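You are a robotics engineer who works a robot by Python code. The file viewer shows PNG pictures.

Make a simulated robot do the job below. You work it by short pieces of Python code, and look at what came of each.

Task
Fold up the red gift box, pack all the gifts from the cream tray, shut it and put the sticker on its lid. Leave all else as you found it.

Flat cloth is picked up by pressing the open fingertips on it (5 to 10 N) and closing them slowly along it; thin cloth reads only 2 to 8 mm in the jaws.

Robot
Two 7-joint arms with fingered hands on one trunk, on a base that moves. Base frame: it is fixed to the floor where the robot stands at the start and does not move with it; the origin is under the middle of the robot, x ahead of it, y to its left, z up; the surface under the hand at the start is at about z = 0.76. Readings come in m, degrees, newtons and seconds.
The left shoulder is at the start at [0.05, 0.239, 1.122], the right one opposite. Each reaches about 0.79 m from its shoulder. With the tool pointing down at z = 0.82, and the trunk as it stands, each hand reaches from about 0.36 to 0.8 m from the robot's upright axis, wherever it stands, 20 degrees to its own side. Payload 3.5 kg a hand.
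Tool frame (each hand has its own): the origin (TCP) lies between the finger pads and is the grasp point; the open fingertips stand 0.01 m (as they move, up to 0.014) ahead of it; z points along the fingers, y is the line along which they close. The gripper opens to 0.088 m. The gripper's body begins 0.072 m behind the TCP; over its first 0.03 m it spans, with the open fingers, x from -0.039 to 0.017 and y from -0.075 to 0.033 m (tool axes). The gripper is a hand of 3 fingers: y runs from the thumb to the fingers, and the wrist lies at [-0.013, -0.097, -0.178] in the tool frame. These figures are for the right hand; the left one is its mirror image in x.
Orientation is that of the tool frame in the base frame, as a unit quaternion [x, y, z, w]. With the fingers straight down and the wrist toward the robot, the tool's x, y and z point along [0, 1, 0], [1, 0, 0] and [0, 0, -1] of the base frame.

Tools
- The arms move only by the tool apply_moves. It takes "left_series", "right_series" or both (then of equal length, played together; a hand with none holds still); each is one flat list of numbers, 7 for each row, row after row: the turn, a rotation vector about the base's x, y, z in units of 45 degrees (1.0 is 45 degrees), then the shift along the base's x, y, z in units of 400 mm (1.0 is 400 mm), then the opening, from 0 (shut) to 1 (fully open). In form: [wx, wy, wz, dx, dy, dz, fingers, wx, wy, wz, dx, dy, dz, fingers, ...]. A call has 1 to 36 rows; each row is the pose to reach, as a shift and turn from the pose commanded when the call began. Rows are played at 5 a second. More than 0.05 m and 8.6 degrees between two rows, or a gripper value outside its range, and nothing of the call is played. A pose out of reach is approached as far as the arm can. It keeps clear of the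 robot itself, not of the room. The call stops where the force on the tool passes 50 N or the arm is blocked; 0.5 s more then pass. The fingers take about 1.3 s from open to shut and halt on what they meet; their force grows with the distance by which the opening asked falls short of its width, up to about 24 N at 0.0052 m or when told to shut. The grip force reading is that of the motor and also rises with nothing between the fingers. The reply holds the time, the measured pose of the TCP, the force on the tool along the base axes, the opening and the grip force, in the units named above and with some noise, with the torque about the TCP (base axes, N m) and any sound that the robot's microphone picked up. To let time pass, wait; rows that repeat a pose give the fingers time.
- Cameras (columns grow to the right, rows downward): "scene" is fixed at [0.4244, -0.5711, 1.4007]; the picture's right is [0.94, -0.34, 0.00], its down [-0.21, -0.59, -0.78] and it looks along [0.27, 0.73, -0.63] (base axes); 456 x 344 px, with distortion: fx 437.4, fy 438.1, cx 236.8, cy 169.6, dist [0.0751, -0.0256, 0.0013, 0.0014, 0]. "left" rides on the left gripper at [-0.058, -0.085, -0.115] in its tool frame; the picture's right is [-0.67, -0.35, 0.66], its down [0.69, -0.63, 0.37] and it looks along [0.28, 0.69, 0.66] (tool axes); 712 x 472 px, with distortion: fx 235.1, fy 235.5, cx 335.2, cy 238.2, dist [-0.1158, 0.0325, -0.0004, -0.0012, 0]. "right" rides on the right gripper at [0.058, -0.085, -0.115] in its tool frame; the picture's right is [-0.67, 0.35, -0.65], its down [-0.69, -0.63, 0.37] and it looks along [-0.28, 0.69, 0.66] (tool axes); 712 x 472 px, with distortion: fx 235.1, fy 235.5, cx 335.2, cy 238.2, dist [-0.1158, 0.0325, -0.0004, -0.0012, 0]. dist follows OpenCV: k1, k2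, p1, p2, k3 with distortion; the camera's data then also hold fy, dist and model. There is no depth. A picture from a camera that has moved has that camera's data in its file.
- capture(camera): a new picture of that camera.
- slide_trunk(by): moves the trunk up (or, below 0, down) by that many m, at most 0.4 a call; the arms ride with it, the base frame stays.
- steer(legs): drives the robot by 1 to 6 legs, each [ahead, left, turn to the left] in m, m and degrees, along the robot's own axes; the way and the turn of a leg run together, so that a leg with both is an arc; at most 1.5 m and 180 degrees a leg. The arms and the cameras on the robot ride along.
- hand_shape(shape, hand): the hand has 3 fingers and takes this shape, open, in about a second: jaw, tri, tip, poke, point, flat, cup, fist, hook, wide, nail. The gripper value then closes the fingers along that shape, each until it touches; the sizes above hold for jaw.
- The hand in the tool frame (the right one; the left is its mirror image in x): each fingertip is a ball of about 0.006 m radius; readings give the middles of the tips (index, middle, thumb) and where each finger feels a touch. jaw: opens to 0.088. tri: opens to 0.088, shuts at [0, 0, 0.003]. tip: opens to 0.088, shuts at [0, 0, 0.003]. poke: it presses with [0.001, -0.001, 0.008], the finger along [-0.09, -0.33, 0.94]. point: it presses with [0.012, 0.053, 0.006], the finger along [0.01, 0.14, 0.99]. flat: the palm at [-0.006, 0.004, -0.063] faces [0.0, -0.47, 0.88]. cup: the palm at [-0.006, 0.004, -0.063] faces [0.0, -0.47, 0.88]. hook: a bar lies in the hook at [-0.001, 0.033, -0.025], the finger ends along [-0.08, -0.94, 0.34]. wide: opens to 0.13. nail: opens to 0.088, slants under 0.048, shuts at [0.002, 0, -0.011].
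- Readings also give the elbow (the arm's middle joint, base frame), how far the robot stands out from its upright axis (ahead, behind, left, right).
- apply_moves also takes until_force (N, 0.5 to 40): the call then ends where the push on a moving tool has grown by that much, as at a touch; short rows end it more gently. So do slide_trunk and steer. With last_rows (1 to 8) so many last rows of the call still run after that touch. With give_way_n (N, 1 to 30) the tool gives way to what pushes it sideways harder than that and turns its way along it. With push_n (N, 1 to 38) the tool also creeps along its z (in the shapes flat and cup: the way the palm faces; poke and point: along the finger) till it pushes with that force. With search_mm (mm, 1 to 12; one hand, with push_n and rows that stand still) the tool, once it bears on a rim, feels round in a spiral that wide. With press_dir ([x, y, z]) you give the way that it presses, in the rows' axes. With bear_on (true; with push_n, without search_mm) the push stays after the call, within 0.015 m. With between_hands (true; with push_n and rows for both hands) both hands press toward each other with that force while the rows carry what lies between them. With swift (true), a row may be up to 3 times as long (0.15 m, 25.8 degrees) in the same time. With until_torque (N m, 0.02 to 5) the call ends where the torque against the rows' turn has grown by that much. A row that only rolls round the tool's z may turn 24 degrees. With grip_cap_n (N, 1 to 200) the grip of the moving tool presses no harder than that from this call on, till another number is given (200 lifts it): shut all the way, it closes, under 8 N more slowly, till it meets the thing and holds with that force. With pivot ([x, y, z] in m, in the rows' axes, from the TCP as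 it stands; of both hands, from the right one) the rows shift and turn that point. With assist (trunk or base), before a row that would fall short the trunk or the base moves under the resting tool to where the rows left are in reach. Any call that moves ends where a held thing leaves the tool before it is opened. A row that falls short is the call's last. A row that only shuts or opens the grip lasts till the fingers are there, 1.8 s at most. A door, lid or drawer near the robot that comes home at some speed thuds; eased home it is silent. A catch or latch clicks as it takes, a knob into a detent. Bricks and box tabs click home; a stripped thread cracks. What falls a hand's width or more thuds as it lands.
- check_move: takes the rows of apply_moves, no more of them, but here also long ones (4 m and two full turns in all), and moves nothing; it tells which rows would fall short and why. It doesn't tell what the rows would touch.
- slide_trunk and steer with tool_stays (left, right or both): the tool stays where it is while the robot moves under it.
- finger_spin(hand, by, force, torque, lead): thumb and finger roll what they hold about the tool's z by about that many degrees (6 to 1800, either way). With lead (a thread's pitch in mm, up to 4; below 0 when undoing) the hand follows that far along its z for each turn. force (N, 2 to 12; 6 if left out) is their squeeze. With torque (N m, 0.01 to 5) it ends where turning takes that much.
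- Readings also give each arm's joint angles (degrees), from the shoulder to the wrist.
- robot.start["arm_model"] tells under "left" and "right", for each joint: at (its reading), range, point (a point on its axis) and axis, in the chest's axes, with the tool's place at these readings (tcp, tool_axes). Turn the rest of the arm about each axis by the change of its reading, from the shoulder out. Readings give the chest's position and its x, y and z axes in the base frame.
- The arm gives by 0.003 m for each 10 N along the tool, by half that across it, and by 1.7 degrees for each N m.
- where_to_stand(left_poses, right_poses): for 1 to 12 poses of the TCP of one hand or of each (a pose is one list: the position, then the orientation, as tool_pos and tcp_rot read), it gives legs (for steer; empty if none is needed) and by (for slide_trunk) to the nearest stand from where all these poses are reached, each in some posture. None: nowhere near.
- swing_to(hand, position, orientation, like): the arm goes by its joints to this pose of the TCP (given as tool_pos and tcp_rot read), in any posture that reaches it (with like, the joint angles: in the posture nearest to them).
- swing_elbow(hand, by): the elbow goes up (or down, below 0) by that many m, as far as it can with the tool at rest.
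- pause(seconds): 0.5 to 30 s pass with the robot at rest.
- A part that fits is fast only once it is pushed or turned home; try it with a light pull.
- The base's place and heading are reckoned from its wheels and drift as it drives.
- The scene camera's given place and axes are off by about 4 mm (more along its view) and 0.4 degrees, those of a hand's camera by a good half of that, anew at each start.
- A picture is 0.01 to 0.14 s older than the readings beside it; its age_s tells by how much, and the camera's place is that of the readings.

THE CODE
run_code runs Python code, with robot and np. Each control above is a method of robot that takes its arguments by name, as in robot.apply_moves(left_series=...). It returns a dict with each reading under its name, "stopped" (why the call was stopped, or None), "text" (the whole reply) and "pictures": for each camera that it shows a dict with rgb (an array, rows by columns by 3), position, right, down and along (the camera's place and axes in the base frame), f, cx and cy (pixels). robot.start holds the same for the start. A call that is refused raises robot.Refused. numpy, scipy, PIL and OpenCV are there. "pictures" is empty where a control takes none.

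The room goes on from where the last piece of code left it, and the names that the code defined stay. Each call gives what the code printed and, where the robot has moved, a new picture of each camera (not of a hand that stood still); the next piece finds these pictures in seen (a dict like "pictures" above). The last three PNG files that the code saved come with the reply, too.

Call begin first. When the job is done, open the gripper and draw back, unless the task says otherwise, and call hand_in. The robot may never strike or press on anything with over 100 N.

Request:
begin()

```text
The code runs in /workdir/runs/start0.
t: 0.0
left_tool_pos: [0.3207, 0.4692, 0.985]
left_tcp_rot: [0.707, 0.707, -0.001, 0.0]
left_wrist_force: [-1.0, 0.2, 0.0]
left_moment: [0.01, -0.01, -0.03]
left_opening: 0.0877
left_finger_force: 0.0
left_shape: jaw
left_fingertips: [[-0.0048, 0.0487, 0.0023], [0.0097, 0.0498, 0.0033], [0.0003, -0.0508, 0.0012]]
left_joint angles: [-38.3, 69.0, 60.9, 130.7, 106.9, -84.2, 39.2]
left_elbow: [-0.052, 0.518, 1.0792]
right_tool_pos: [0.3418, 0.0295, 0.951]
right_tcp_rot: [0.708, 0.706, -0.001, 0.0]
right_wrist_force: [0.0, 0.0, -0.3]
right_moment: [0.03, 0.01, 0.0]
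right_opening: 0.0877
right_finger_force: 0.0
right_shape: jaw
right_fingertips: [[0.0047, 0.0487, 0.0022], [-0.0084, 0.0501, 0.0033], [0.0001, -0.0498, 0.0014]]
right_joint angles: [123.5, 28.4, -93.4, 131.5, -142.6, 102.2, -78.9]
right_elbow: [0.3577, -0.2159, 1.2618]
trunk travel left (down, up): [-0.2, 0.255]
robot x, y, heading: [0.0023, 0.0006, -0.1]
stands out: [0.437, 0.23, 0.581, 0.297]
chest position: [0.0241, 0.0019, 1.1211]
chest axes: [[0.985, -0.0003, -0.1728], [0.0, 1.0, -0.0018], [0.1728, 0.0018, 0.985]]
at 0 s; pictures: scene, right, left
```

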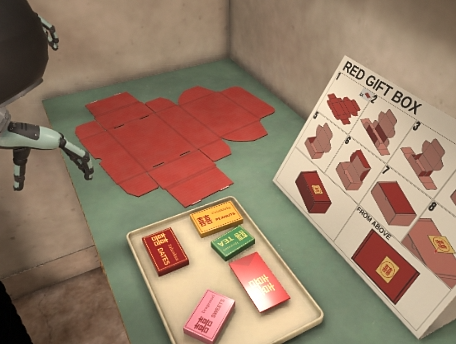

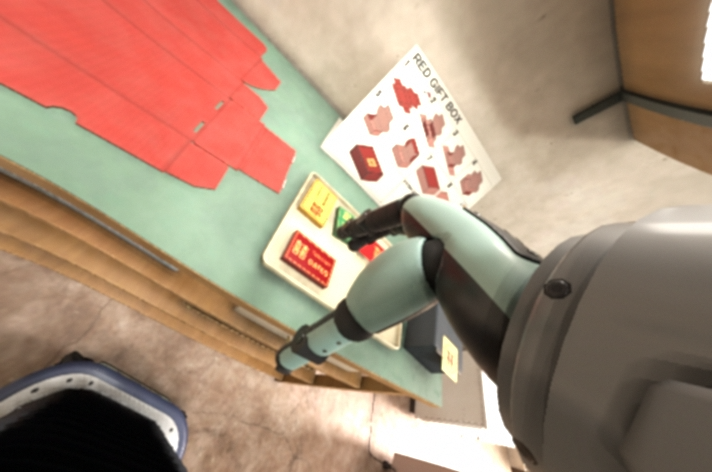

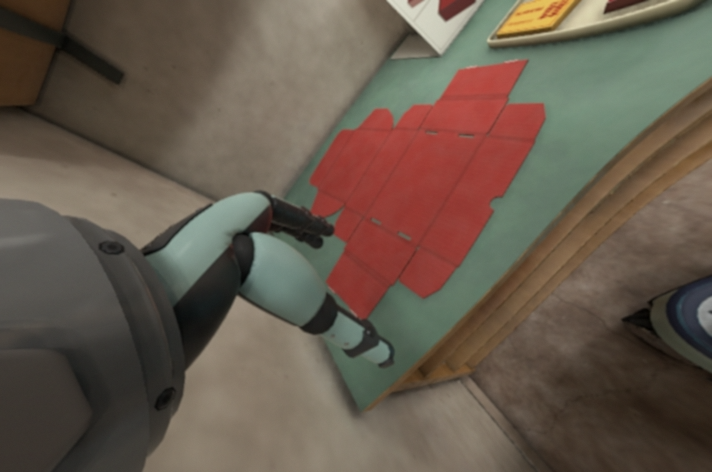

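```python
import cv2, json
from PIL import Image
P=robot.start['pictures']
for k,v in P.items():
    print(k,{a:(b if a!='rgb' else b.shape) for a,b in v.items()})
print({k:v for k,v in robot.start.items() if k not in('pictures','text')})
def save(img,name,s=1,box=None):
    if box is not None: img=img[box[1]:box[3],box[0]:box[2]]
    im=cv2.resize(np.ascontiguousarray(img),None,fx=s,fy=s,interpolation=cv2.INTER_CUBIC)
    Image.fromarray(im).save(name)
save(P['scene']['rgb'],'a.png',3)
save(P['scene']['rgb'],'b.png',5,(265,45,456,344))
```

```text
scene {'position': array([ 0.4244, -0.5711,  1.4007]), 'right': array([ 0.9398, -0.3417,  0.    ]), 'down': array([-0.2142, -0.5892, -0.7791]), 'along': array([ 0.2662,  0.7322, -0.6269]), 'f': 437.4, 'cx': 236.8, 'cy': 169.6, 'fy': 438.1, 'dist': array([ 0.0751, -0.0256,  0.0013,  0.0014,  0.    ]), 'model': 'radial', 'age_s': 0.072, 'rgb': (344, 456, 3)}
right {'position': array([0.2558, 0.0892, 1.0676]), 'right': array([ 0.3516, -0.6677,  0.6561]), 'down': array([-0.629 , -0.6876, -0.3628]), 'along': array([ 0.6934, -0.2852, -0.6618]), 'f': 235.1, 'cx': 335.2, 'cy': 238.2, 'fy': 235.5, 'dist': array([-0.1158,  0.0325, -0.0004, -0.0012,  0.    ]), 'model': 'radial', 'age_s': 0.05, 'rgb': (472, 712, 3)}
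left {'position': array([0.2343, 0.409 , 1.0992]), 'right': array([-0.3493, -0.6704, -0.6547]), 'down': array([-0.6298,  0.6853, -0.3656]), 'along': array([ 0.6938,  0.2846, -0.6616]), 'f': 235.1, 'cx': 335.2, 'cy': 238.2, 'fy': 235.5, 'dist': array([-0.1158,  0.0325, -0.0004, -0.0012,  0.    ]), 'model': 'radial', 'age_s': 0.022, 'rgb': (472, 712, 3)}
{'stopped': None, 't': 0.0, 'left_tool_pos': [0.3207, 0.4692, 0.985], 'left_tcp_rot': [0.707, 0.707, -0.001, 0.0], 'left_wrist_force': [-1.0, 0.2, 0.0], 'left_moment': [0.01, -0.01, -0.03], 'left_opening': 0.0877, 'left_finger_force': 0.0, 'left_shape': 'jaw', 'left_fingertips': [[-0.0048, 0.0487, 0.0023], [0.0097, 0.0498, 0.0033], [0.0003, -0.0508, 0.0012]], 'left_joint angles': [-38.3, 69.0, 60.9, 130.7, 106.9, -84.2, 39.2], 'left_elbow': [-0.052, 0.518, 1.0792], 'right_tool_pos': [0.3418, 0.0295, 0.951], 'right_tcp_rot': [0.708, 0.706, -0.001, 0.0], 'right_wrist_force': [0.0, 0.0, -0.3], 'right_moment': [0.03, 0.01, 0.0], 'right_opening': 0.0877, 'right_finger_force': 0.0, 'right_shape': 'jaw', 'right_fingertips': [[0.0047, 0.0487, 0.0022], [-0.0084, 0.0501, 0.0033], [0.0001, -0.0498, 0.0014]], 'right_joint angles': [123.5, 28.4, -93.4, 131.5, -142.6, 102.2, -78.9], 'right_elbow': [0.3577, -0.2159, 1.2618], 'trunk travel left (down, up)': [-0.2, 0.255], 'robot x, y, heading': [0.0023, 0.0006, -0.1], 'stands out': [0.437, 0.23, 0.581, 0.297], 'chest position': [0.0241, 0.0019, 1.1211], 'chest axes': [[0.985, -0.0003, -0.1728], [0.0, 1.0, -0.0018], [0.1728, 0.0018, 0.985]], 'arm_model': {'left': {'at': [-38.3, 68.97, 60.88, 130.72, 106.91, -84.15, 39.25], 'range': [[-66.0, 170.0], [-23.0, 147.0], [-147.0, 147.0], [2.0, 144.0], [-164.0, 164.0], [-164.0, 164.0], [-172.0, 172.0]], 'point': [[0.0375, 0.171, 0.0012], [0.0252,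 0.2371, 0.0054], [-0.0095, 0.3179, -0.0155], [-0.067, 0.5192, -0.0529], [0.0186, 0.5248, -0.0099], [0.186, 0.4771, 0.0766], [0.2263, 0.4772, 0.0391]], 'axis': [[0.0009, -0.9548, -0.2972], [0.7859, 0.1845, -0.5902], [0.3833, -0.8943, 0.2308], [0.4503, -0.0372, -0.8921], [-0.8612, 0.2454, -0.445], [-0.7393, -0.6704, -0.0629], [-0.732, -0.0028, 0.6813]], 'slides': [False, False, False, False, False, False, False], 'tcp': [0.3125, 0.465, -0.0816], 'tool_axes': [[-0.0001, 1.0, 0.004], [0.9846, -0.0006, 0.1746], [0.1746, 0.004, -0.9846]]}, 'right': {'at': [123.52, 28.41, -93.41, 131.53, -142.55, 102.16, -78.91], 'range': [[-66.0, 170.0], [-23.0, 147.0], [-147.0, 147.0], [2.0, 144.0], [-164.0, 164.0], [-164.0, 164.0], [-172.0, 172.0]], 'point': [[0.0376, -0.1751, 0.0006], [0.0542, -0.2334, 0.03], [0.128, -0.2358, 0.0821], [0.3057, -0.2138, 0.1969], [0.291, -0.1293, 0.1541], [0.2141, 0.0128, 0.046], [0.2543, 0.0129, 0.0085]], 'axis': [[-0.0003, -0.9559, 0.2938], [0.5539, -0.2448, -0.7958], [0.8166, -0.0266, 0.5765], [-0.5432, 0.302, 0.7834], [-0.3955, 0.731, -0.5561], [-0.2143, -0.1642, -0.9629], [0.7309, 0.0025, -0.6825]], 'slides': [False, False, False, False, False, False, False], 'tcp': [0.3402, 0.026, -0.1124], 'tool_axes': [[-0.0009, 1.0, 0.0026], [0.9849, 0.0004, 0.1729], [0.1729, 0.0028, -0.9849]]}}}
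at 0 s; pictures: a.png, b.png
```

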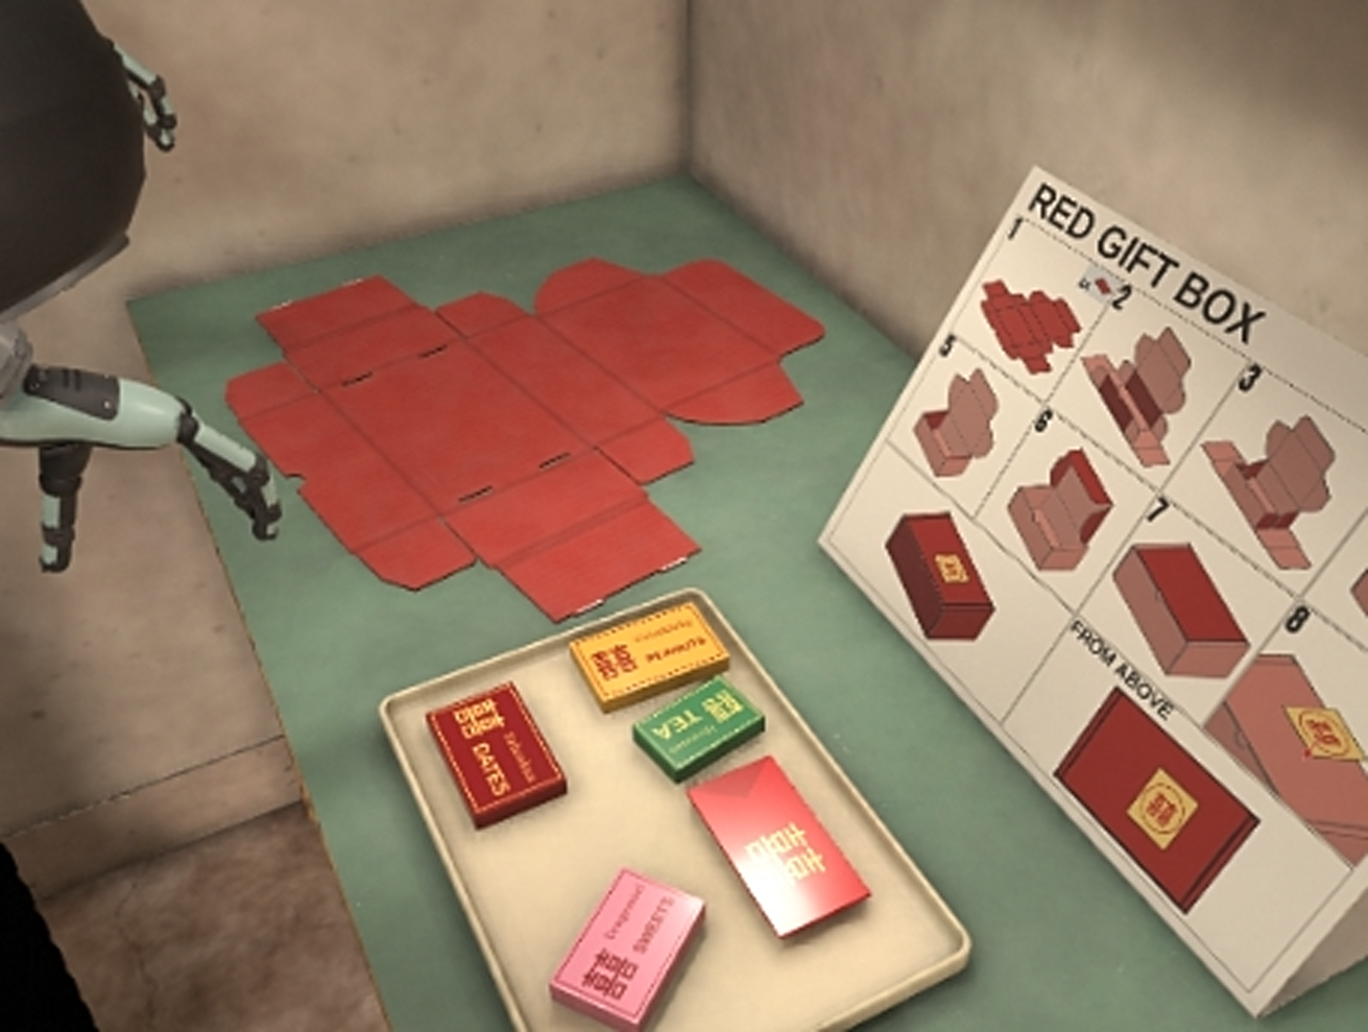

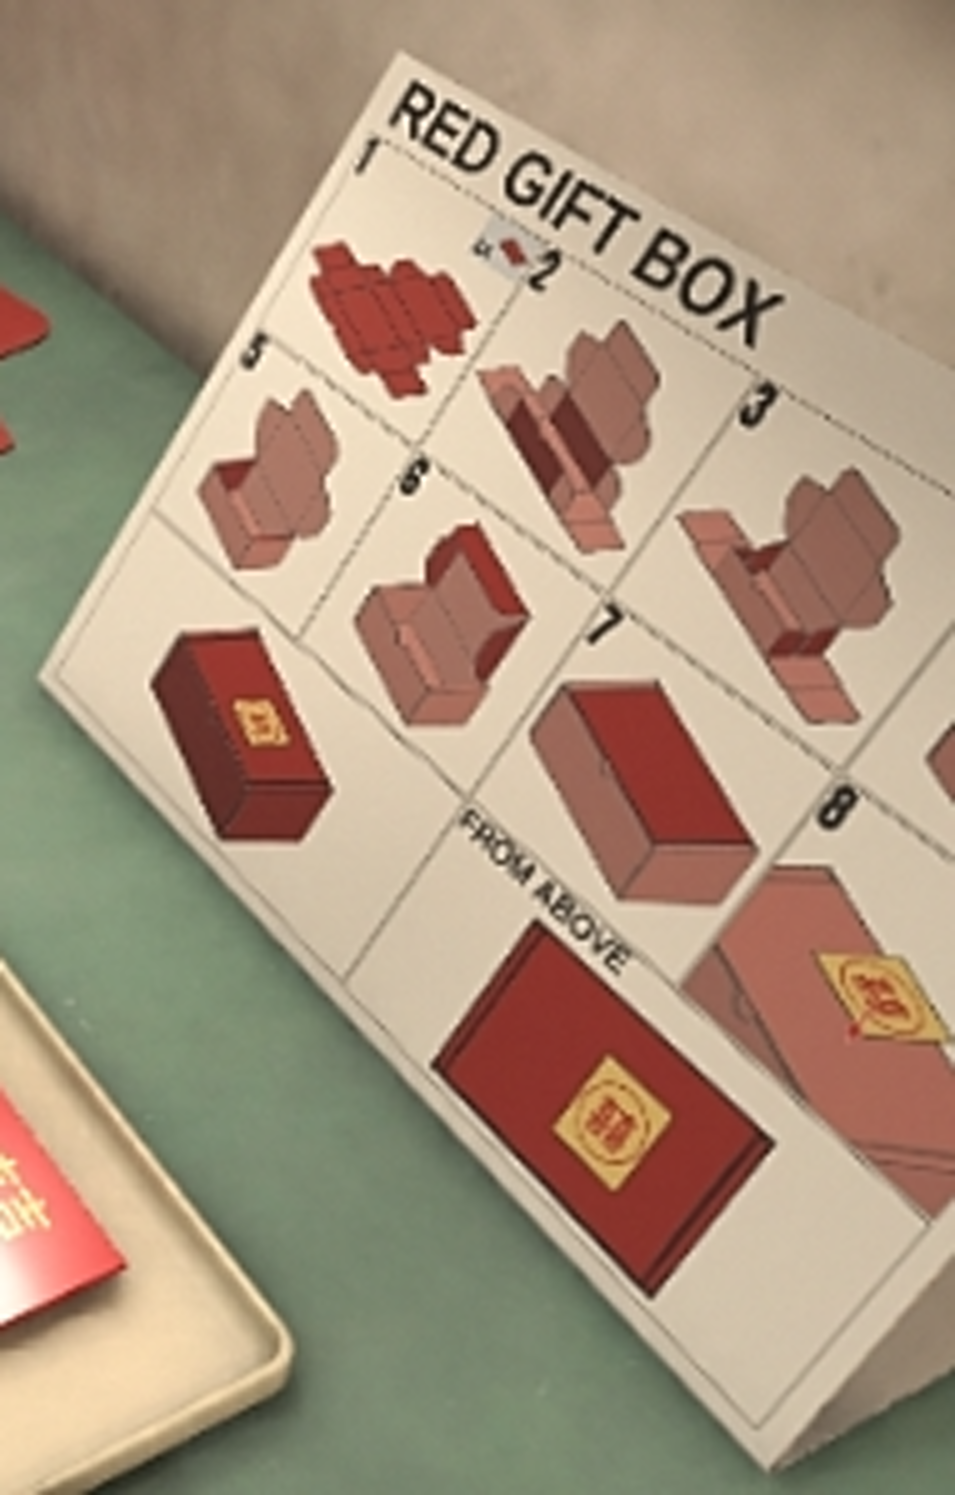

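```python
from scipy.spatial.transform import Rotation as Rot, Slerp
import time
def camR(c): return np.array([c['right'],c['down'],c['along']],float)
def camK(c): return np.array([[c['f'],0,c['cx']],[0,c['fy'],c['cy']],[0,0,1.]])
def proj(c,pts):
    pts=np.asarray(pts,float); sh=pts.shape[:-1]
    q=(pts.reshape(-1,3)-c['position'])@camR(c).T
    z=np.maximum(q[:,2],1e-4)
    x=q[:,0]/z;y=q[:,1]/z
    k1,k2,p1,p2,k3=c['dist']; r2=x*x+y*y
    d=1+k1*r2+k2*r2**2+k3*r2**3
    xd=x*d+2*p1*x*y+p2*(r2+2*x*x); yd=y*d+p1*(r2+2*y*y)+2*p2*x*y
    u=c['f']*xd+c['cx']; v=c['fy']*yd+c['cy']
    bad=(q[:,2]<1e-3)|(r2>(1.2 if k1>0 else 6))
    u[bad]=-1e4; v[bad]=-1e4
    return np.stack([u,v],-1).reshape(sh+(2,))
def ray(c,uv):
    p=cv2.undistortPointsIter(np.array(uv,float).reshape(-1,1,2),camK(c),np.array(c['dist'],float),None,None,(cv2.TERM_CRITERIA_COUNT|cv2.TERM_CRITERIA_EPS,100,1e-9)).reshape(-1,2)
    d=np.c_[p,np.ones(len(p))]@camR(c)
    return d/np.linalg.norm(d,axis=1,keepdims=True)
def onz(c,uv,z):
    d=ray(c,uv); t=(z-c['position'][2])/d[:,2]
    return c['position']+d*t[:,None]
def tri(obs):
    A=np.zeros((3,3));b=np.zeros(3)
    for c,uv in obs:
        d=ray(c,[uv])[0]; M=np.eye(3)-np.outer(d,d); A+=M; b+=M@c['position']
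    p=np.linalg.solve(A,b)
    return p,[np.round(proj(c,p)-uv,1) for c,uv in obs]
def ortho(c,z,x0,x1,y0,y1,res=0.0007,grid=0.05,name=None):
    # up = +x, left = +y
    xs=np.arange(x1,x0,-res); ys=np.arange(y1,y0,-res)
    X,Y=np.meshgrid(xs,ys,indexing='ij')
    uv=proj(c,np.stack([X,Y,np.full_like(X,z)],-1)).astype(np.float32)
    im=cv2.remap(np.ascontiguousarray(c['rgb']),uv[...,0],uv[...,1],cv2.INTER_CUBIC)
    if grid:
        o=im.copy()
        for x in np.arange(np.ceil(x0/grid)*grid,x1,grid):
            r=int(round((x1-x)/res)); cv2.line(o,(0,r),(im.shape[1],r),(255,255,255),1)
        for y in np.arange(np.ceil(y0/grid)*grid,y1,grid):
            r=int(round((y1-y)/res)); cv2.line(o,(r,0),(r,im.shape[0]),(255,255,255),1)
        im=cv2.addWeighted(im,0.75,o,0.25,0)
        for x in np.arange(np.ceil(x0/grid)*grid,x1,grid):
            r=int(round((x1-x)/res)); cv2.putText(im,'%.2f'%x,(2,r-2),0,0.45,(0,255,255),1)
        for y in np.arange(np.ceil(y0/grid)*grid,y1,grid):
            r=int(round((y1-y)/res)); cv2.putText(im,'%.2f'%y,(r+2,12),0,0.45,(0,255,255),1)
    if name: Image.fromarray(im).save(name)
    return im
ortho(P['scene'],0.76,0.35,1.05,-0.45,0.65,0.0008,name='a.png')
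ortho(P['left'],0.76,0.35,1.05,-0.45,0.65,0.0008,name='b.png')
ortho(P['right'],0.76,0.35,1.05,-0.55,0.55,0.0008,name='c.png')
```

```text
at 0 s; pictures: a.png, b.png, c.png
```

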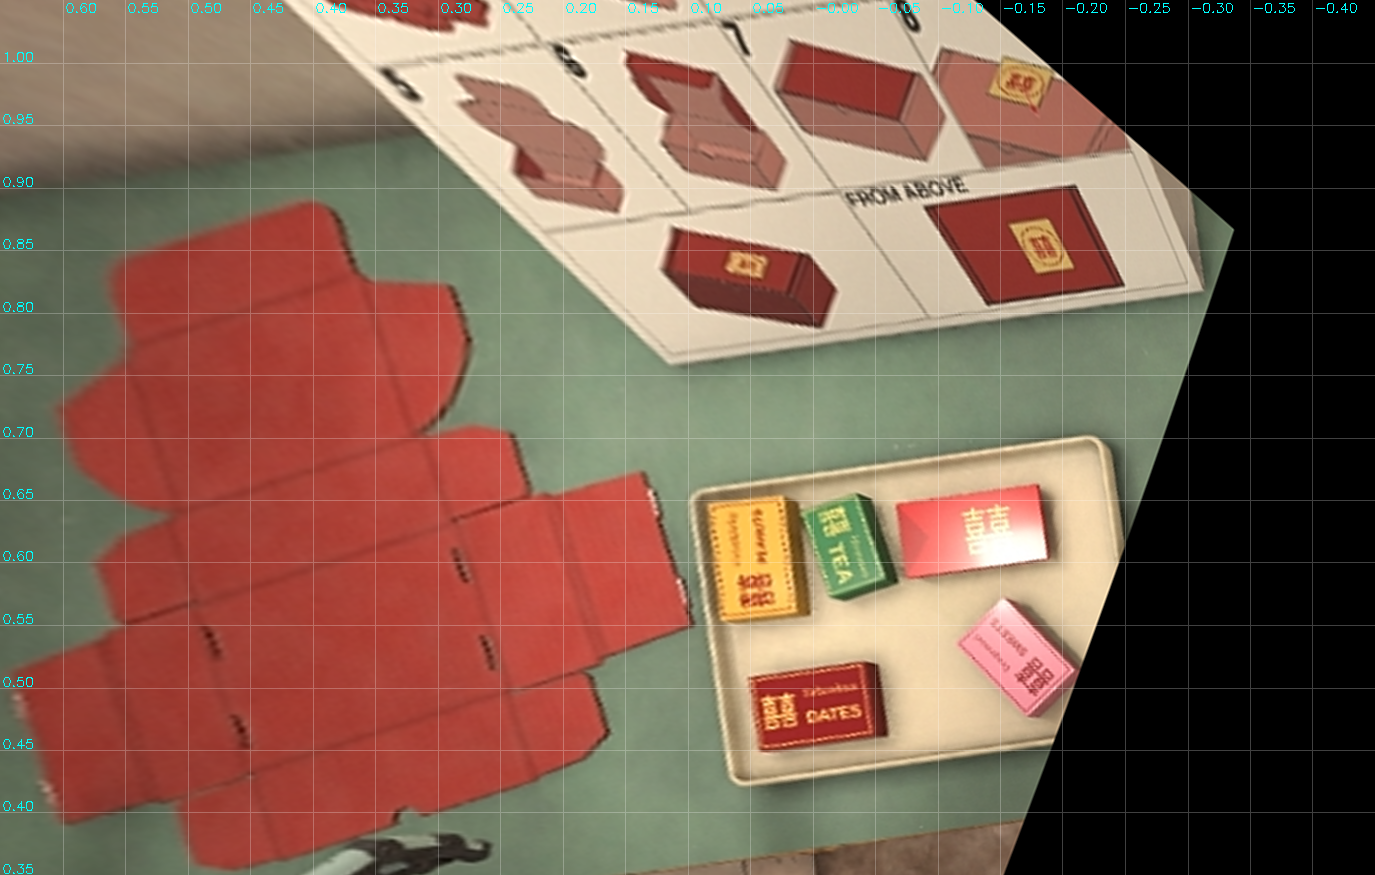

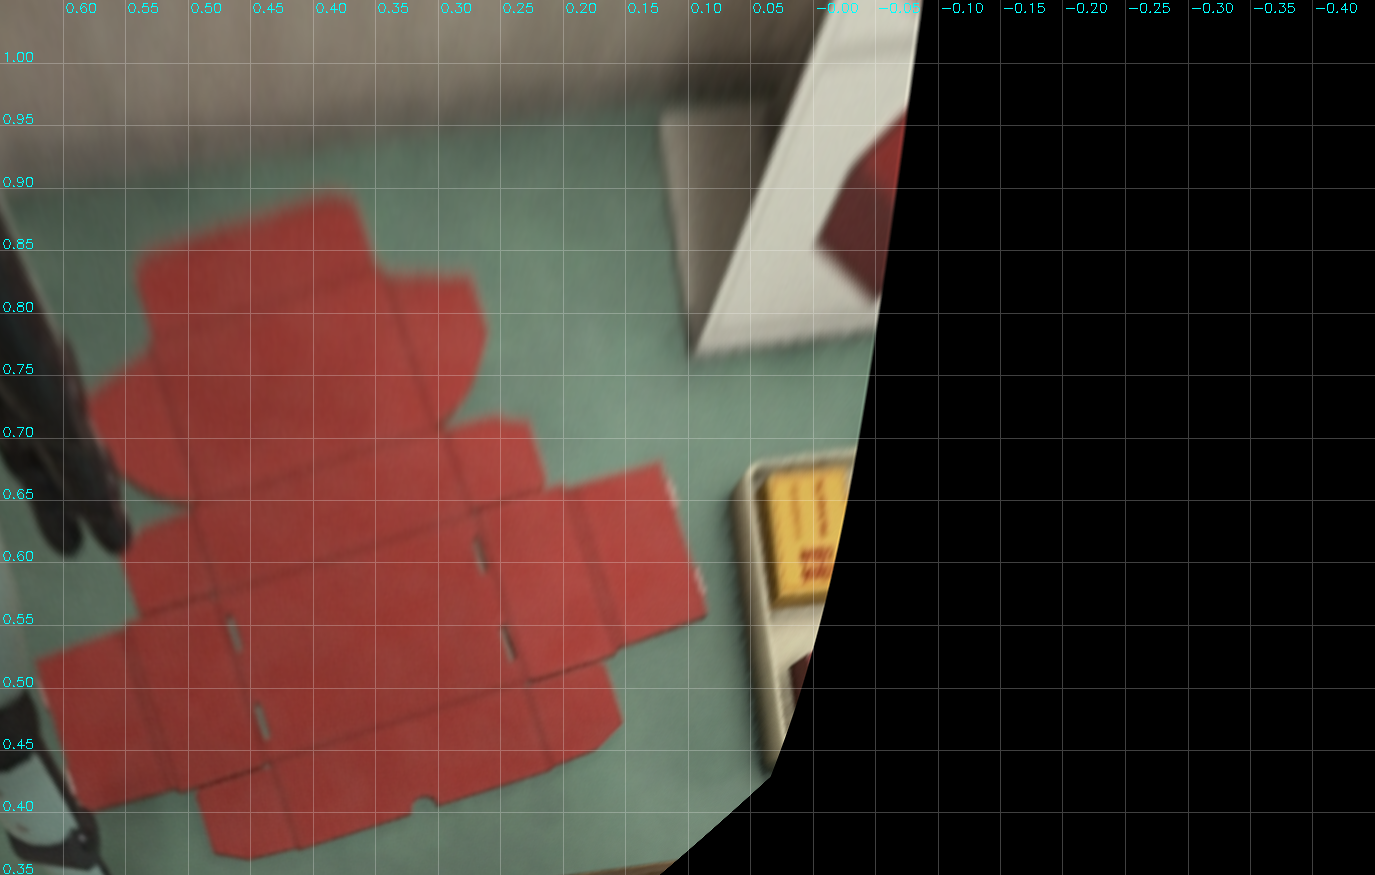

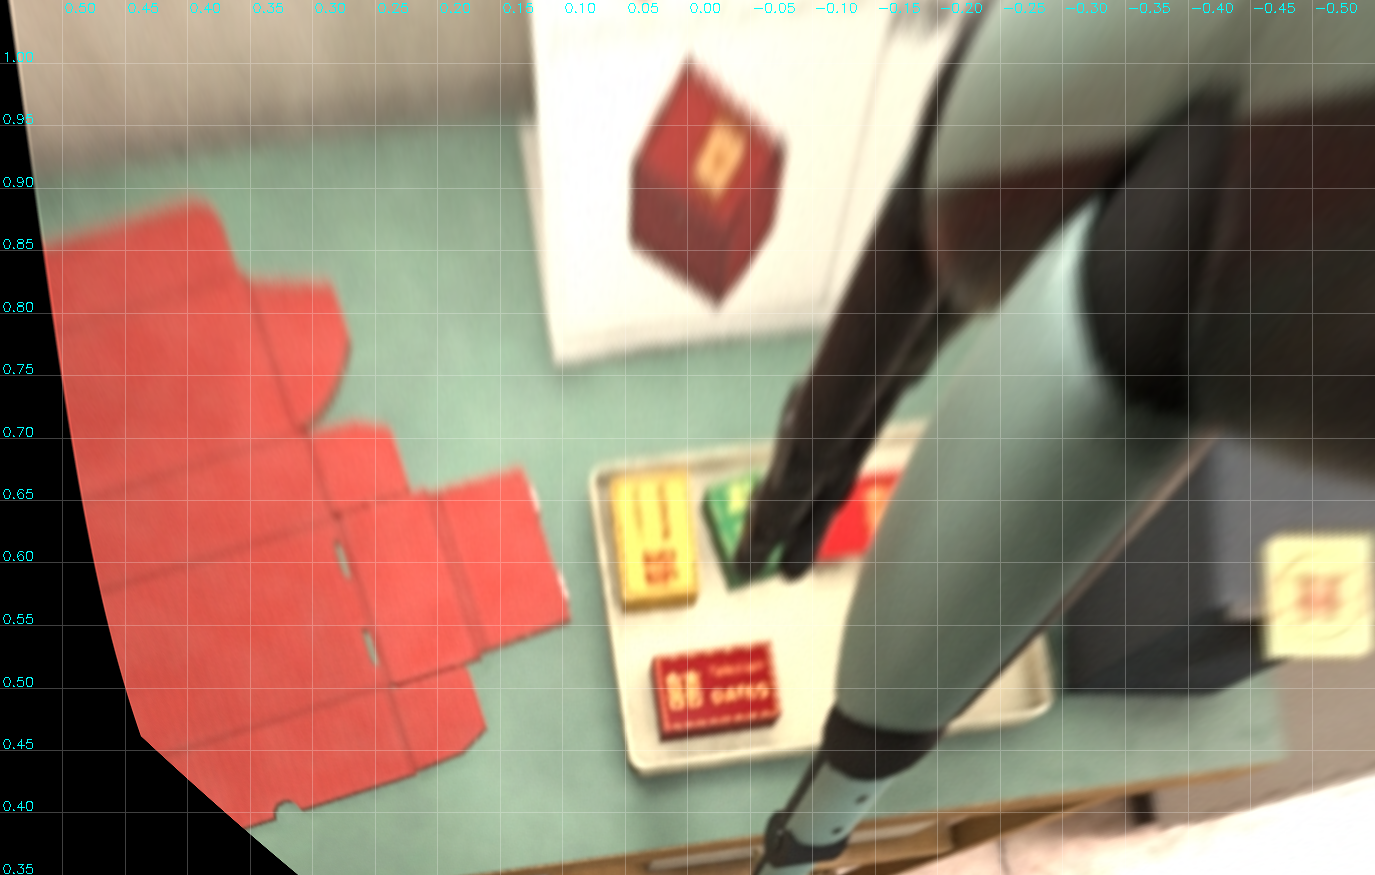

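```python
def o2w(c,z,x1,y1,res,px):  # ortho px -> raw px
    return proj(c,np.array([x1-px[1]*res,y1-px[0]*res,z]))
for nm,a,b,c in [('R front tab corner',(693,626),(706,617),(570,622)),('ear',(609,733),(623,723),(486,730)),('slot',(491,668),(513,661),(376,666)),('card',(671,363),(696,355),(556,365))]:
    print(nm,tri([(P['scene'],o2w(P['scene'],.76,1.05,.65,.0008,a)),(P['left'],o2w(P['left'],.76,1.05,.65,.0008,b)),(P['right'],o2w(P['right'],.76,1.05,.55,.0008,c))]))
print(onz(P['scene'],np.array([[128,301],[690,172],[392,1030],[305,800]])/3,0.766))
print(onz(P['left'],[[359,410],[540,215]],0.766))
print(tri([(P['scene'],np.array([1035,165])/3),(P['right'],(419,44))]))
print(robot.start['text'])
print([m for m in dir(robot) if not m.startswith('_')])
```

```text
R front tab corner (array([0.54882391, 0.09232134, 0.76508503]), [array([ 0. , -0.7]), array([0.4, 1.3]), array([1.1, 0.3])])
ear (array([0.46385138, 0.15826522, 0.76612227]), [array([ 0.1, -0.8]), array([1.1, 1.7]), array([1.8, 0.1])])
slot (array([0.51287419, 0.24497505, 0.76860734]), [array([-0.5,  0.4]), array([-0. ,  0.7]), array([ 1.4, -0.8])])
card (array([0.75273381, 0.10330477, 0.76729754]), [array([-0.9,  0.9]), array([-0.5,  1.2]), array([ 1.6, -0.5])])
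[[ 0.28342864  0.65277579  0.766     ]
 [ 0.87855107  0.74567642  0.766     ]
 [ 0.39551073 -0.1730458   0.766     ]
 [ 0.36992924 -0.00805302  0.766     ]]
[[0.28908738 0.65283774 0.766     ]
 [0.34939282 0.29523315 0.766     ]]
(array([0.90294535, 0.12310255, 1.03119335]), [array([0. , 0.7]), array([ 0.3, -0.7])])
t: 0.0
left_tool_pos: [0.3207, 0.4692, 0.985]
left_tcp_rot: [0.707, 0.707, -0.001, 0.0]
left_wrist_force: [-1.0, 0.2, 0.0]
left_moment: [0.01, -0.01, -0.03]
left_opening: 0.0877
left_finger_force: 0.0
left_shape: jaw
left_fingertips: [[-0.0048, 0.0487, 0.0023], [0.0097, 0.0498, 0.0033], [0.0003, -0.0508, 0.0012]]
left_joint angles: [-38.3, 69.0, 60.9, 130.7, 106.9, -84.2, 39.2]
left_elbow: [-0.052, 0.518, 1.0792]
right_tool_pos: [0.3418, 0.0295, 0.951]
right_tcp_rot: [0.708, 0.706, -0.001, 0.0]
right_wrist_force: [0.0, 0.0, -0.3]
right_moment: [0.03, 0.01, 0.0]
right_opening: 0.0877
right_finger_force: 0.0
right_shape: jaw
right_fingertips: [[0.0047, 0.0487, 0.0022], [-0.0084, 0.0501, 0.0033], [0.0001, -0.0498, 0.0014]]
right_joint angles: [123.5, 28.4, -93.4, 131.5, -142.6, 102.2, -78.9]
right_elbow: [0.3577, -0.2159, 1.2618]
trunk travel left (down, up): [-0.2, 0.255]
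robot x, y, heading: [0.0023, 0.0006, -0.1]
stands out: [0.437, 0.23, 0.581, 0.297]
chest position: [0.0241, 0.0019, 1.1211]
chest axes: [[0.985, -0.0003, -0.1728], [0.0, 1.0, -0.0018], [0.1728, 0.0018, 0.985]]
['Refused', 'start']
at 0 s; pictures: none, as the robot has not moved
```

```python
print(onz(P['scene'],np.array([[10,835],[300,785]])/3,0.0))
print(onz(P['left'],[[480,400],[540,465]],0.0))
S=dict(robot.start)
def meas(h,r=None):
    r=r or S
    return np.array(r[h+'_tool_pos'],float),Rot.from_quat(r[h+'_tcp_rot'])
CMD={h:[*meas(h),1.0] for h in('left','right')}
def upd(r):
    for k,v in r.items():
        if k!='pictures': S[k]=v
def resync(h):
    CMD[h][0],CMD[h][1]=meas(h)
def brief(r,hs=('left','right')):
    s='t=%.1f stop=%s'%(r.get('t',-1),r.get('stopped'))
    for h in hs:
        s+='\n %s p=%s F=%s M=%s op=%s gf=%s elb=%s'%(h[0],r[h+'_tool_pos'],r[h+'_wrist_force'],r[h+'_moment'],r[h+'_opening'],r[h+'_finger_force'],r[h+'_elbow'])
    known=('t:','left_','right_','trunk travel','robot x','stands out','chest ')
    ex=[l for l in r['text'].split('\n') if not l.startswith(known) or 'touch' in l]
    if ex: s+='\n  '+' | '.join(ex)
    print(s)
def rowsfor(h,poses):
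    p0,R0,o0=CMD[h]; out=[]
    for p,R,o in poses:
        out+=list(np.degrees((R*R0.inv()).as_rotvec())/45)+list((np.array(p)-p0)/0.4)+[float(np.clip(o,0,1))]
    return [float(x) for x in out]
def interp(a,b,n):
    sl=Slerp([0,1],Rot.concatenate([a[1],b[1]]))
    return [(a[0]+(np.array(b[0])-a[0])*(i/n),sl(i/n),a[2]+(b[2]-a[2])*(i/n)) for i in range(1,n+1)]
def nsteps(a,b,dp,da):
    return max(1,int(np.ceil(np.linalg.norm(np.array(b[0])-a[0])/dp-1e-9)),int(np.ceil(np.degrees((b[1]*a[1].inv()).magnitude())/da-1e-9)))
def fill(h,t,prev=None):
    c=prev or CMD[h]
    t=list(t)+[None]*(3-len(t))
    return (np.array(t[0],float) if t[0] is not None else c[0].copy(), t[1] if t[1] is not None else c[1], t[2] if t[2] is not None else c[2])
def play(L=None,R=None,quiet=False,**kw):
    n=len(L or R); r=None
    for i in range(0,n,36):
        a={}
        if L: a['left_series']=rowsfor('left',L[i:i+36])
        if R: a['right_series']=rowsfor('right',R[i:i+36])
        r=robot.apply_moves(**a,**kw); upd(r)
        for h,X in(('left',L),('right',R)):
            if X:
                l=X[i:i+36][-1]; CMD[h]=[np.array(l[0],float),l[1],l[2]]
                p,Q=meas(h)
                if r['stopped'] or 'push_n' in kw or 'give_way_n' in kw or np.linalg.norm(p-l[0])>0.008 or np.degrees((Q*l[1].inv()).magnitude())>4:
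                    if not r['stopped'] and 'push_n' not in kw: print('  !! off',h,np.round(p-l[0],4),np.round(np.degrees((Q*l[1].inv()).magnitude()),1))
                    resync(h)
        if r['stopped']: break
    if not quiet or r['stopped']: brief(r,[h for h,X in(('left',L),('right',R)) if X])
    return r
def go(left=None,right=None,dp=0.03,da=7,hold=0,n=None,**kw):
    T={h:fill(h,t) for h,t in(('left',left),('right',right)) if t is not None}
    n=n or max(nsteps(CMD[h],T[h],dp,da) for h in T)
    X={h:interp(CMD[h],T[h],n)+[T[h]]*hold for h in T}
    return play(X.get('left'),X.get('right'),**kw)
def chk(h,poses):
    prev=CMD[h];ps=[]
    for t in poses:
        prev=fill(h,t,prev); ps.append(prev)
    r=robot.check_move(**{h+'_series':rowsfor(h,ps)})
    print(r['text'] if isinstance(r,dict) and 'text' in r else r)
    return r
RD=Rot.from_matrix(np.array([[0,1,0],[1,0,0],[0,0,-1.]]).T)
def Rz(a): return Rot.from_euler('z',a,degrees=True)
def Ry(a): return Rot.from_euler('y',a,degrees=True)
def Rx(a): return Rot.from_euler('x',a,degrees=True)
CAMP={'right':np.array([0.058,-0.085,-0.115]),'left':np.array([-0.058,-0.085,-0.115])}
CAMA={'right':np.array([-0.28,0.69,0.66]),'left':np.array([0.28,0.69,0.66])}
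def cap(c):
    r=robot.capture(camera=c); return r['pictures'][c]
R=Rz(10)*Ry(-15)*RD
print(R.apply(CAMA['right']),R.apply(CAMP['right']))
chk('right',[([0.5,-0.08,1.0],None),([0.70,-0.10,0.96],R)])
```

```text
[[-0.05174876  0.74736398  0.        ]
 [ 0.30073877  0.69938378  0.        ]]
[[0.22132664 0.68590413 0.        ]
 [0.02437467 0.64809775 0.        ]]
[ 0.87321027 -0.13034892 -0.4589259 ] [-0.12023996  0.0376932   0.08908185]
every row is in reach
right fingertips at the last pose, as now bent (base frame): [[0.745, -0.088, 0.971], [0.749, -0.101, 0.971], [0.651, -0.109, 0.947]]
at 0 s; pictures: scene
```

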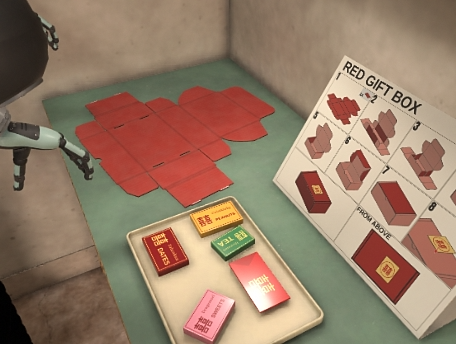

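```python
go(right=([0.5,-0.08,1.0],None))
r=go(right=([0.72,-0.13,0.95],R))
c=cap('right'); CARD1=c
def rect(c,o,u,v,W,H,res,name=None):
    a=np.arange(0,W,res);b=np.arange(0,H,res)
    pts=np.array(o)+a[None,:,None]*np.array(u)+b[:,None,None]*np.array(v)
    uv=proj(c,pts).astype(np.float32)
    im=cv2.remap(np.ascontiguousarray(c['rgb']),uv[...,0],uv[...,1],cv2.INTER_CUBIC)
    if name: Image.fromarray(im).save(name)
    return im
tl=np.array([0.903,0.123,1.031]); bl=np.array([0.753,0.103,0.767]); v=(bl-tl);v/=np.linalg.norm(v); u=np.array([np.sin(np.radians(7.5)),-np.cos(np.radians(7.5)),0])
rect(c,tl-0.01*u-0.01*v,u,v,0.45,0.33,0.0003,'a.png');
```

```text
t=2.6 stop=None
 r p=[0.4989, -0.079, 0.999] F=[-0.7, -1.2, -1.5] M=[-0.02, -0.01, -0.02] op=0.0878 gf=0.1 elb=[0.3272, -0.3581, 1.2648]
  right joints allow a turn about the tool's z of: [320.0, -50.0]
t=4.7 stop=None
 r p=[0.7182, -0.1307, 0.9495] F=[0.0, -0.2, 0.2] M=[-0.03, 0.01, 0.01] op=0.0881 gf=0.0 elb=[0.3619, -0.3442, 1.1741]
  right joints allow a turn about the tool's z of: [90.0, -20.0]
at 5 s; pictures: scene, right, a.png
```

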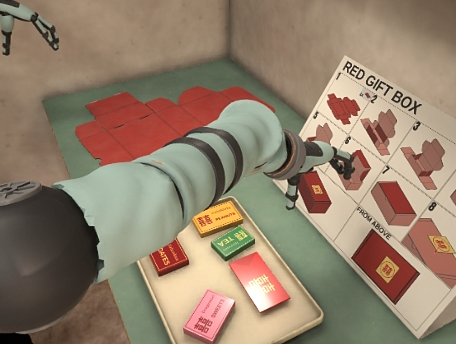

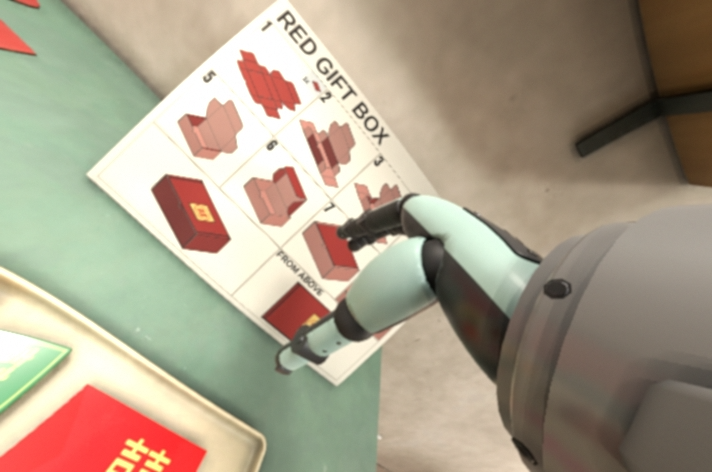

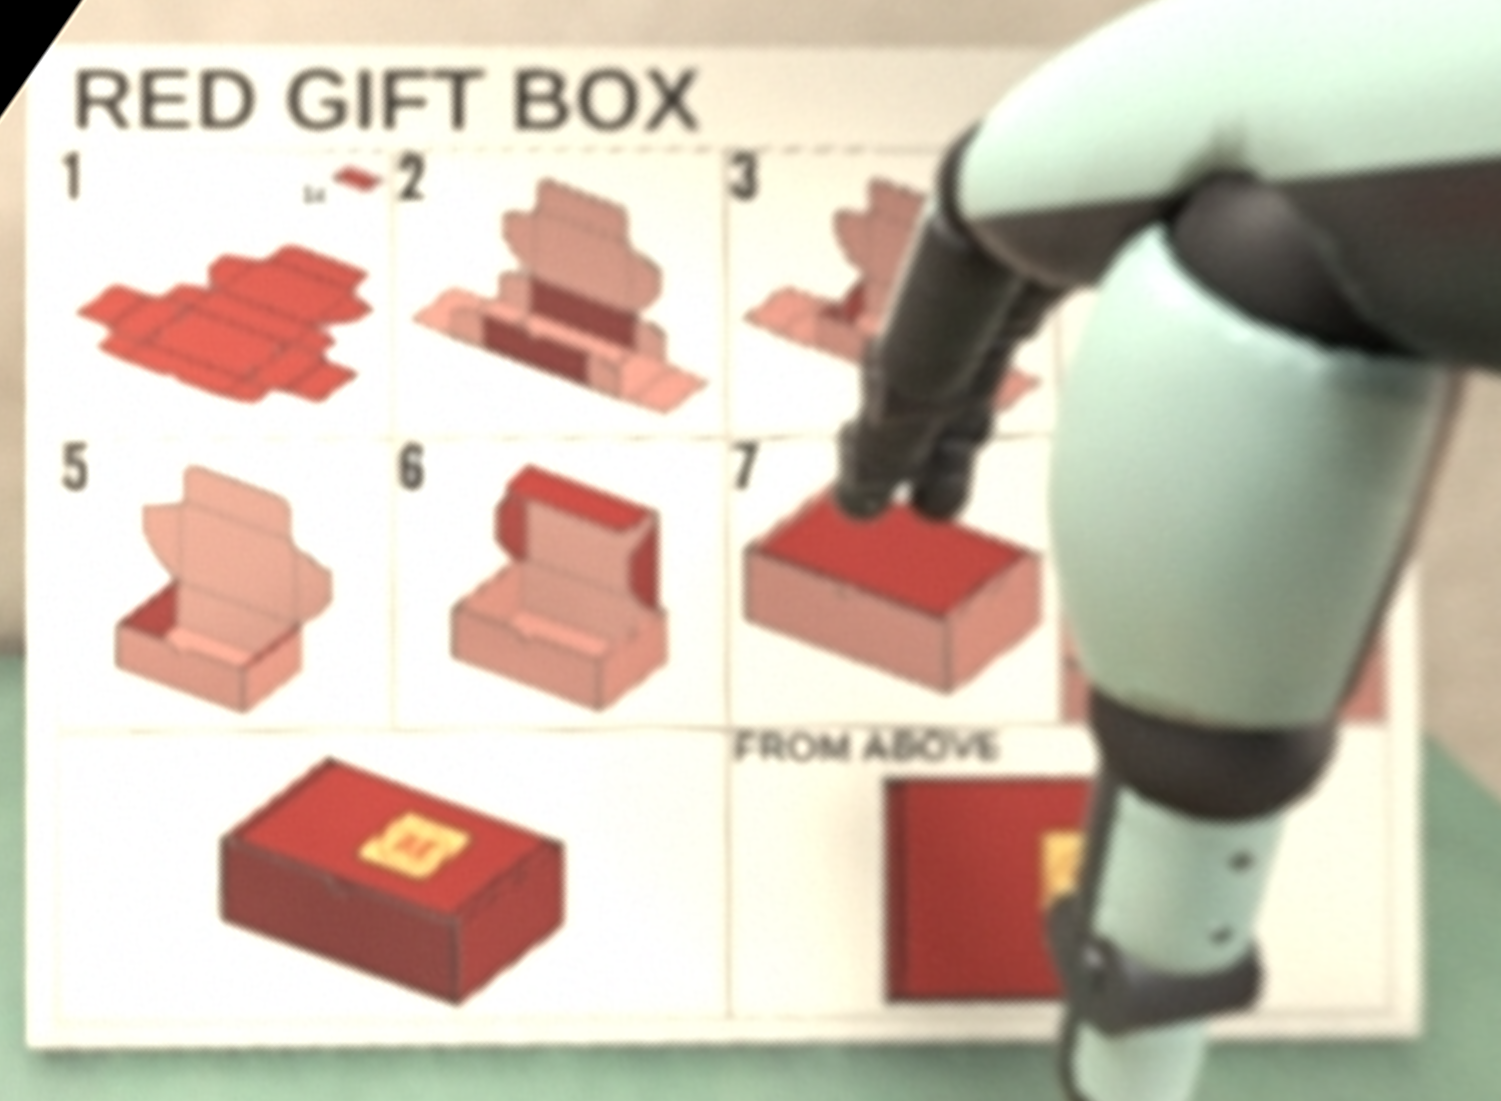

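```python
r=go(right=([0.76,-0.33,0.97],Rz(5)*R))
c=cap('right'); CARD2=c
rect(c,tl-0.01*u-0.01*v,u,v,0.45,0.33,0.0003,'a.png');
```

```text
!! off right [-0.0138  0.0543 -0.0051] 1.3
t=6.4 stop=None
 r p=[0.7462, -0.2757, 0.9649] F=[-0.2, -0.7, -0.4] M=[-0.01, -0.02, -0.01] op=0.0881 gf=0.0 elb=[0.3379, -0.3885, 1.1732]
  right hand out of reach, approached as far as the arm can: row 6 (row 6: joint 7 at its end (1 is at the shoulder); short by 0.028 m and 1.0 degrees) | right joints allow a turn about the tool's z of: [0.0, 0.0]
at 6 s; pictures: scene, right, a.png
```

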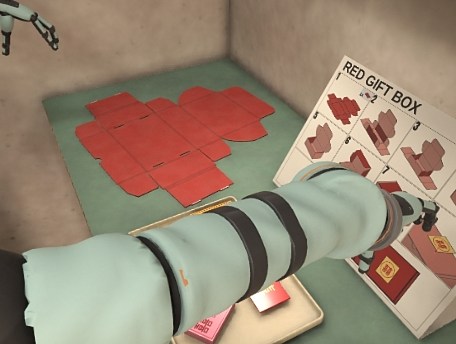

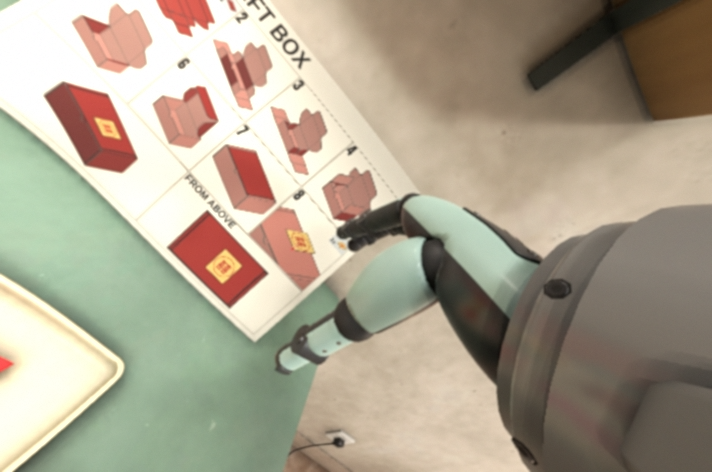

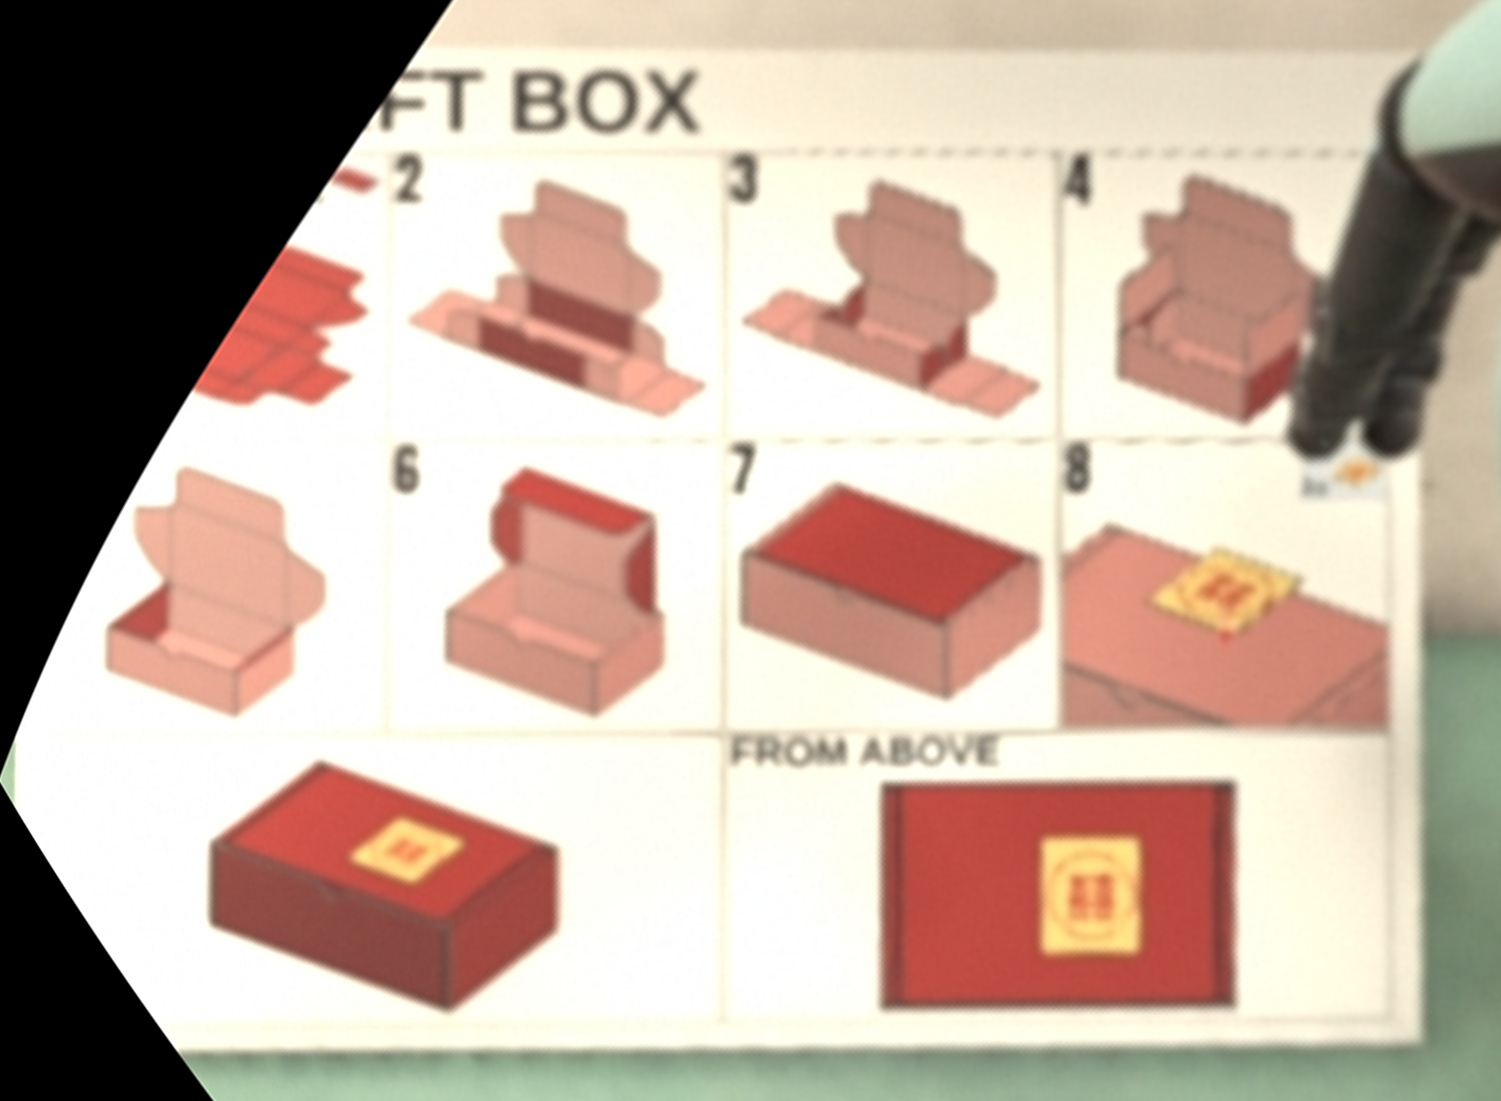

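```python
r=go(right=([0.60,-0.22,1.02],Rz(0)*Ry(0)*RD))
r=go(right=([0.48,-0.30,0.99],Rz(-10)*Ry(10)*RD))
c=cap('right'); D1=c
ortho(c,0.766,0.35,0.9,-0.6,0.15,0.0006,name='a.png');
print(S['right_joint angles'])
```

```text
t=8.0 stop=None
 r p=[0.6029, -0.2194, 1.0187] F=[-0.8, 0.3, 0.8] M=[-0.01, -0.02, -0.02] op=0.0881 gf=0.0 elb=[0.2918, -0.4136, 1.271]
  right joints allow a turn about the tool's z of: [130.0, -20.0]
t=9.6 stop=None
 r p=[0.4812, -0.3014, 0.9898] F=[0.9, -0.2, -0.1] M=[0.01, -0.02, -0.04] op=0.0881 gf=0.1 elb=[0.2026, -0.4831, 1.2614]
  right joints allow a turn about the tool's z of: [320.0, -30.0]
[127.3, 90.0, -118.4, 120.6, -117.5, 69.3, -131.9]
at 10 s; pictures: scene, right, a.png
```

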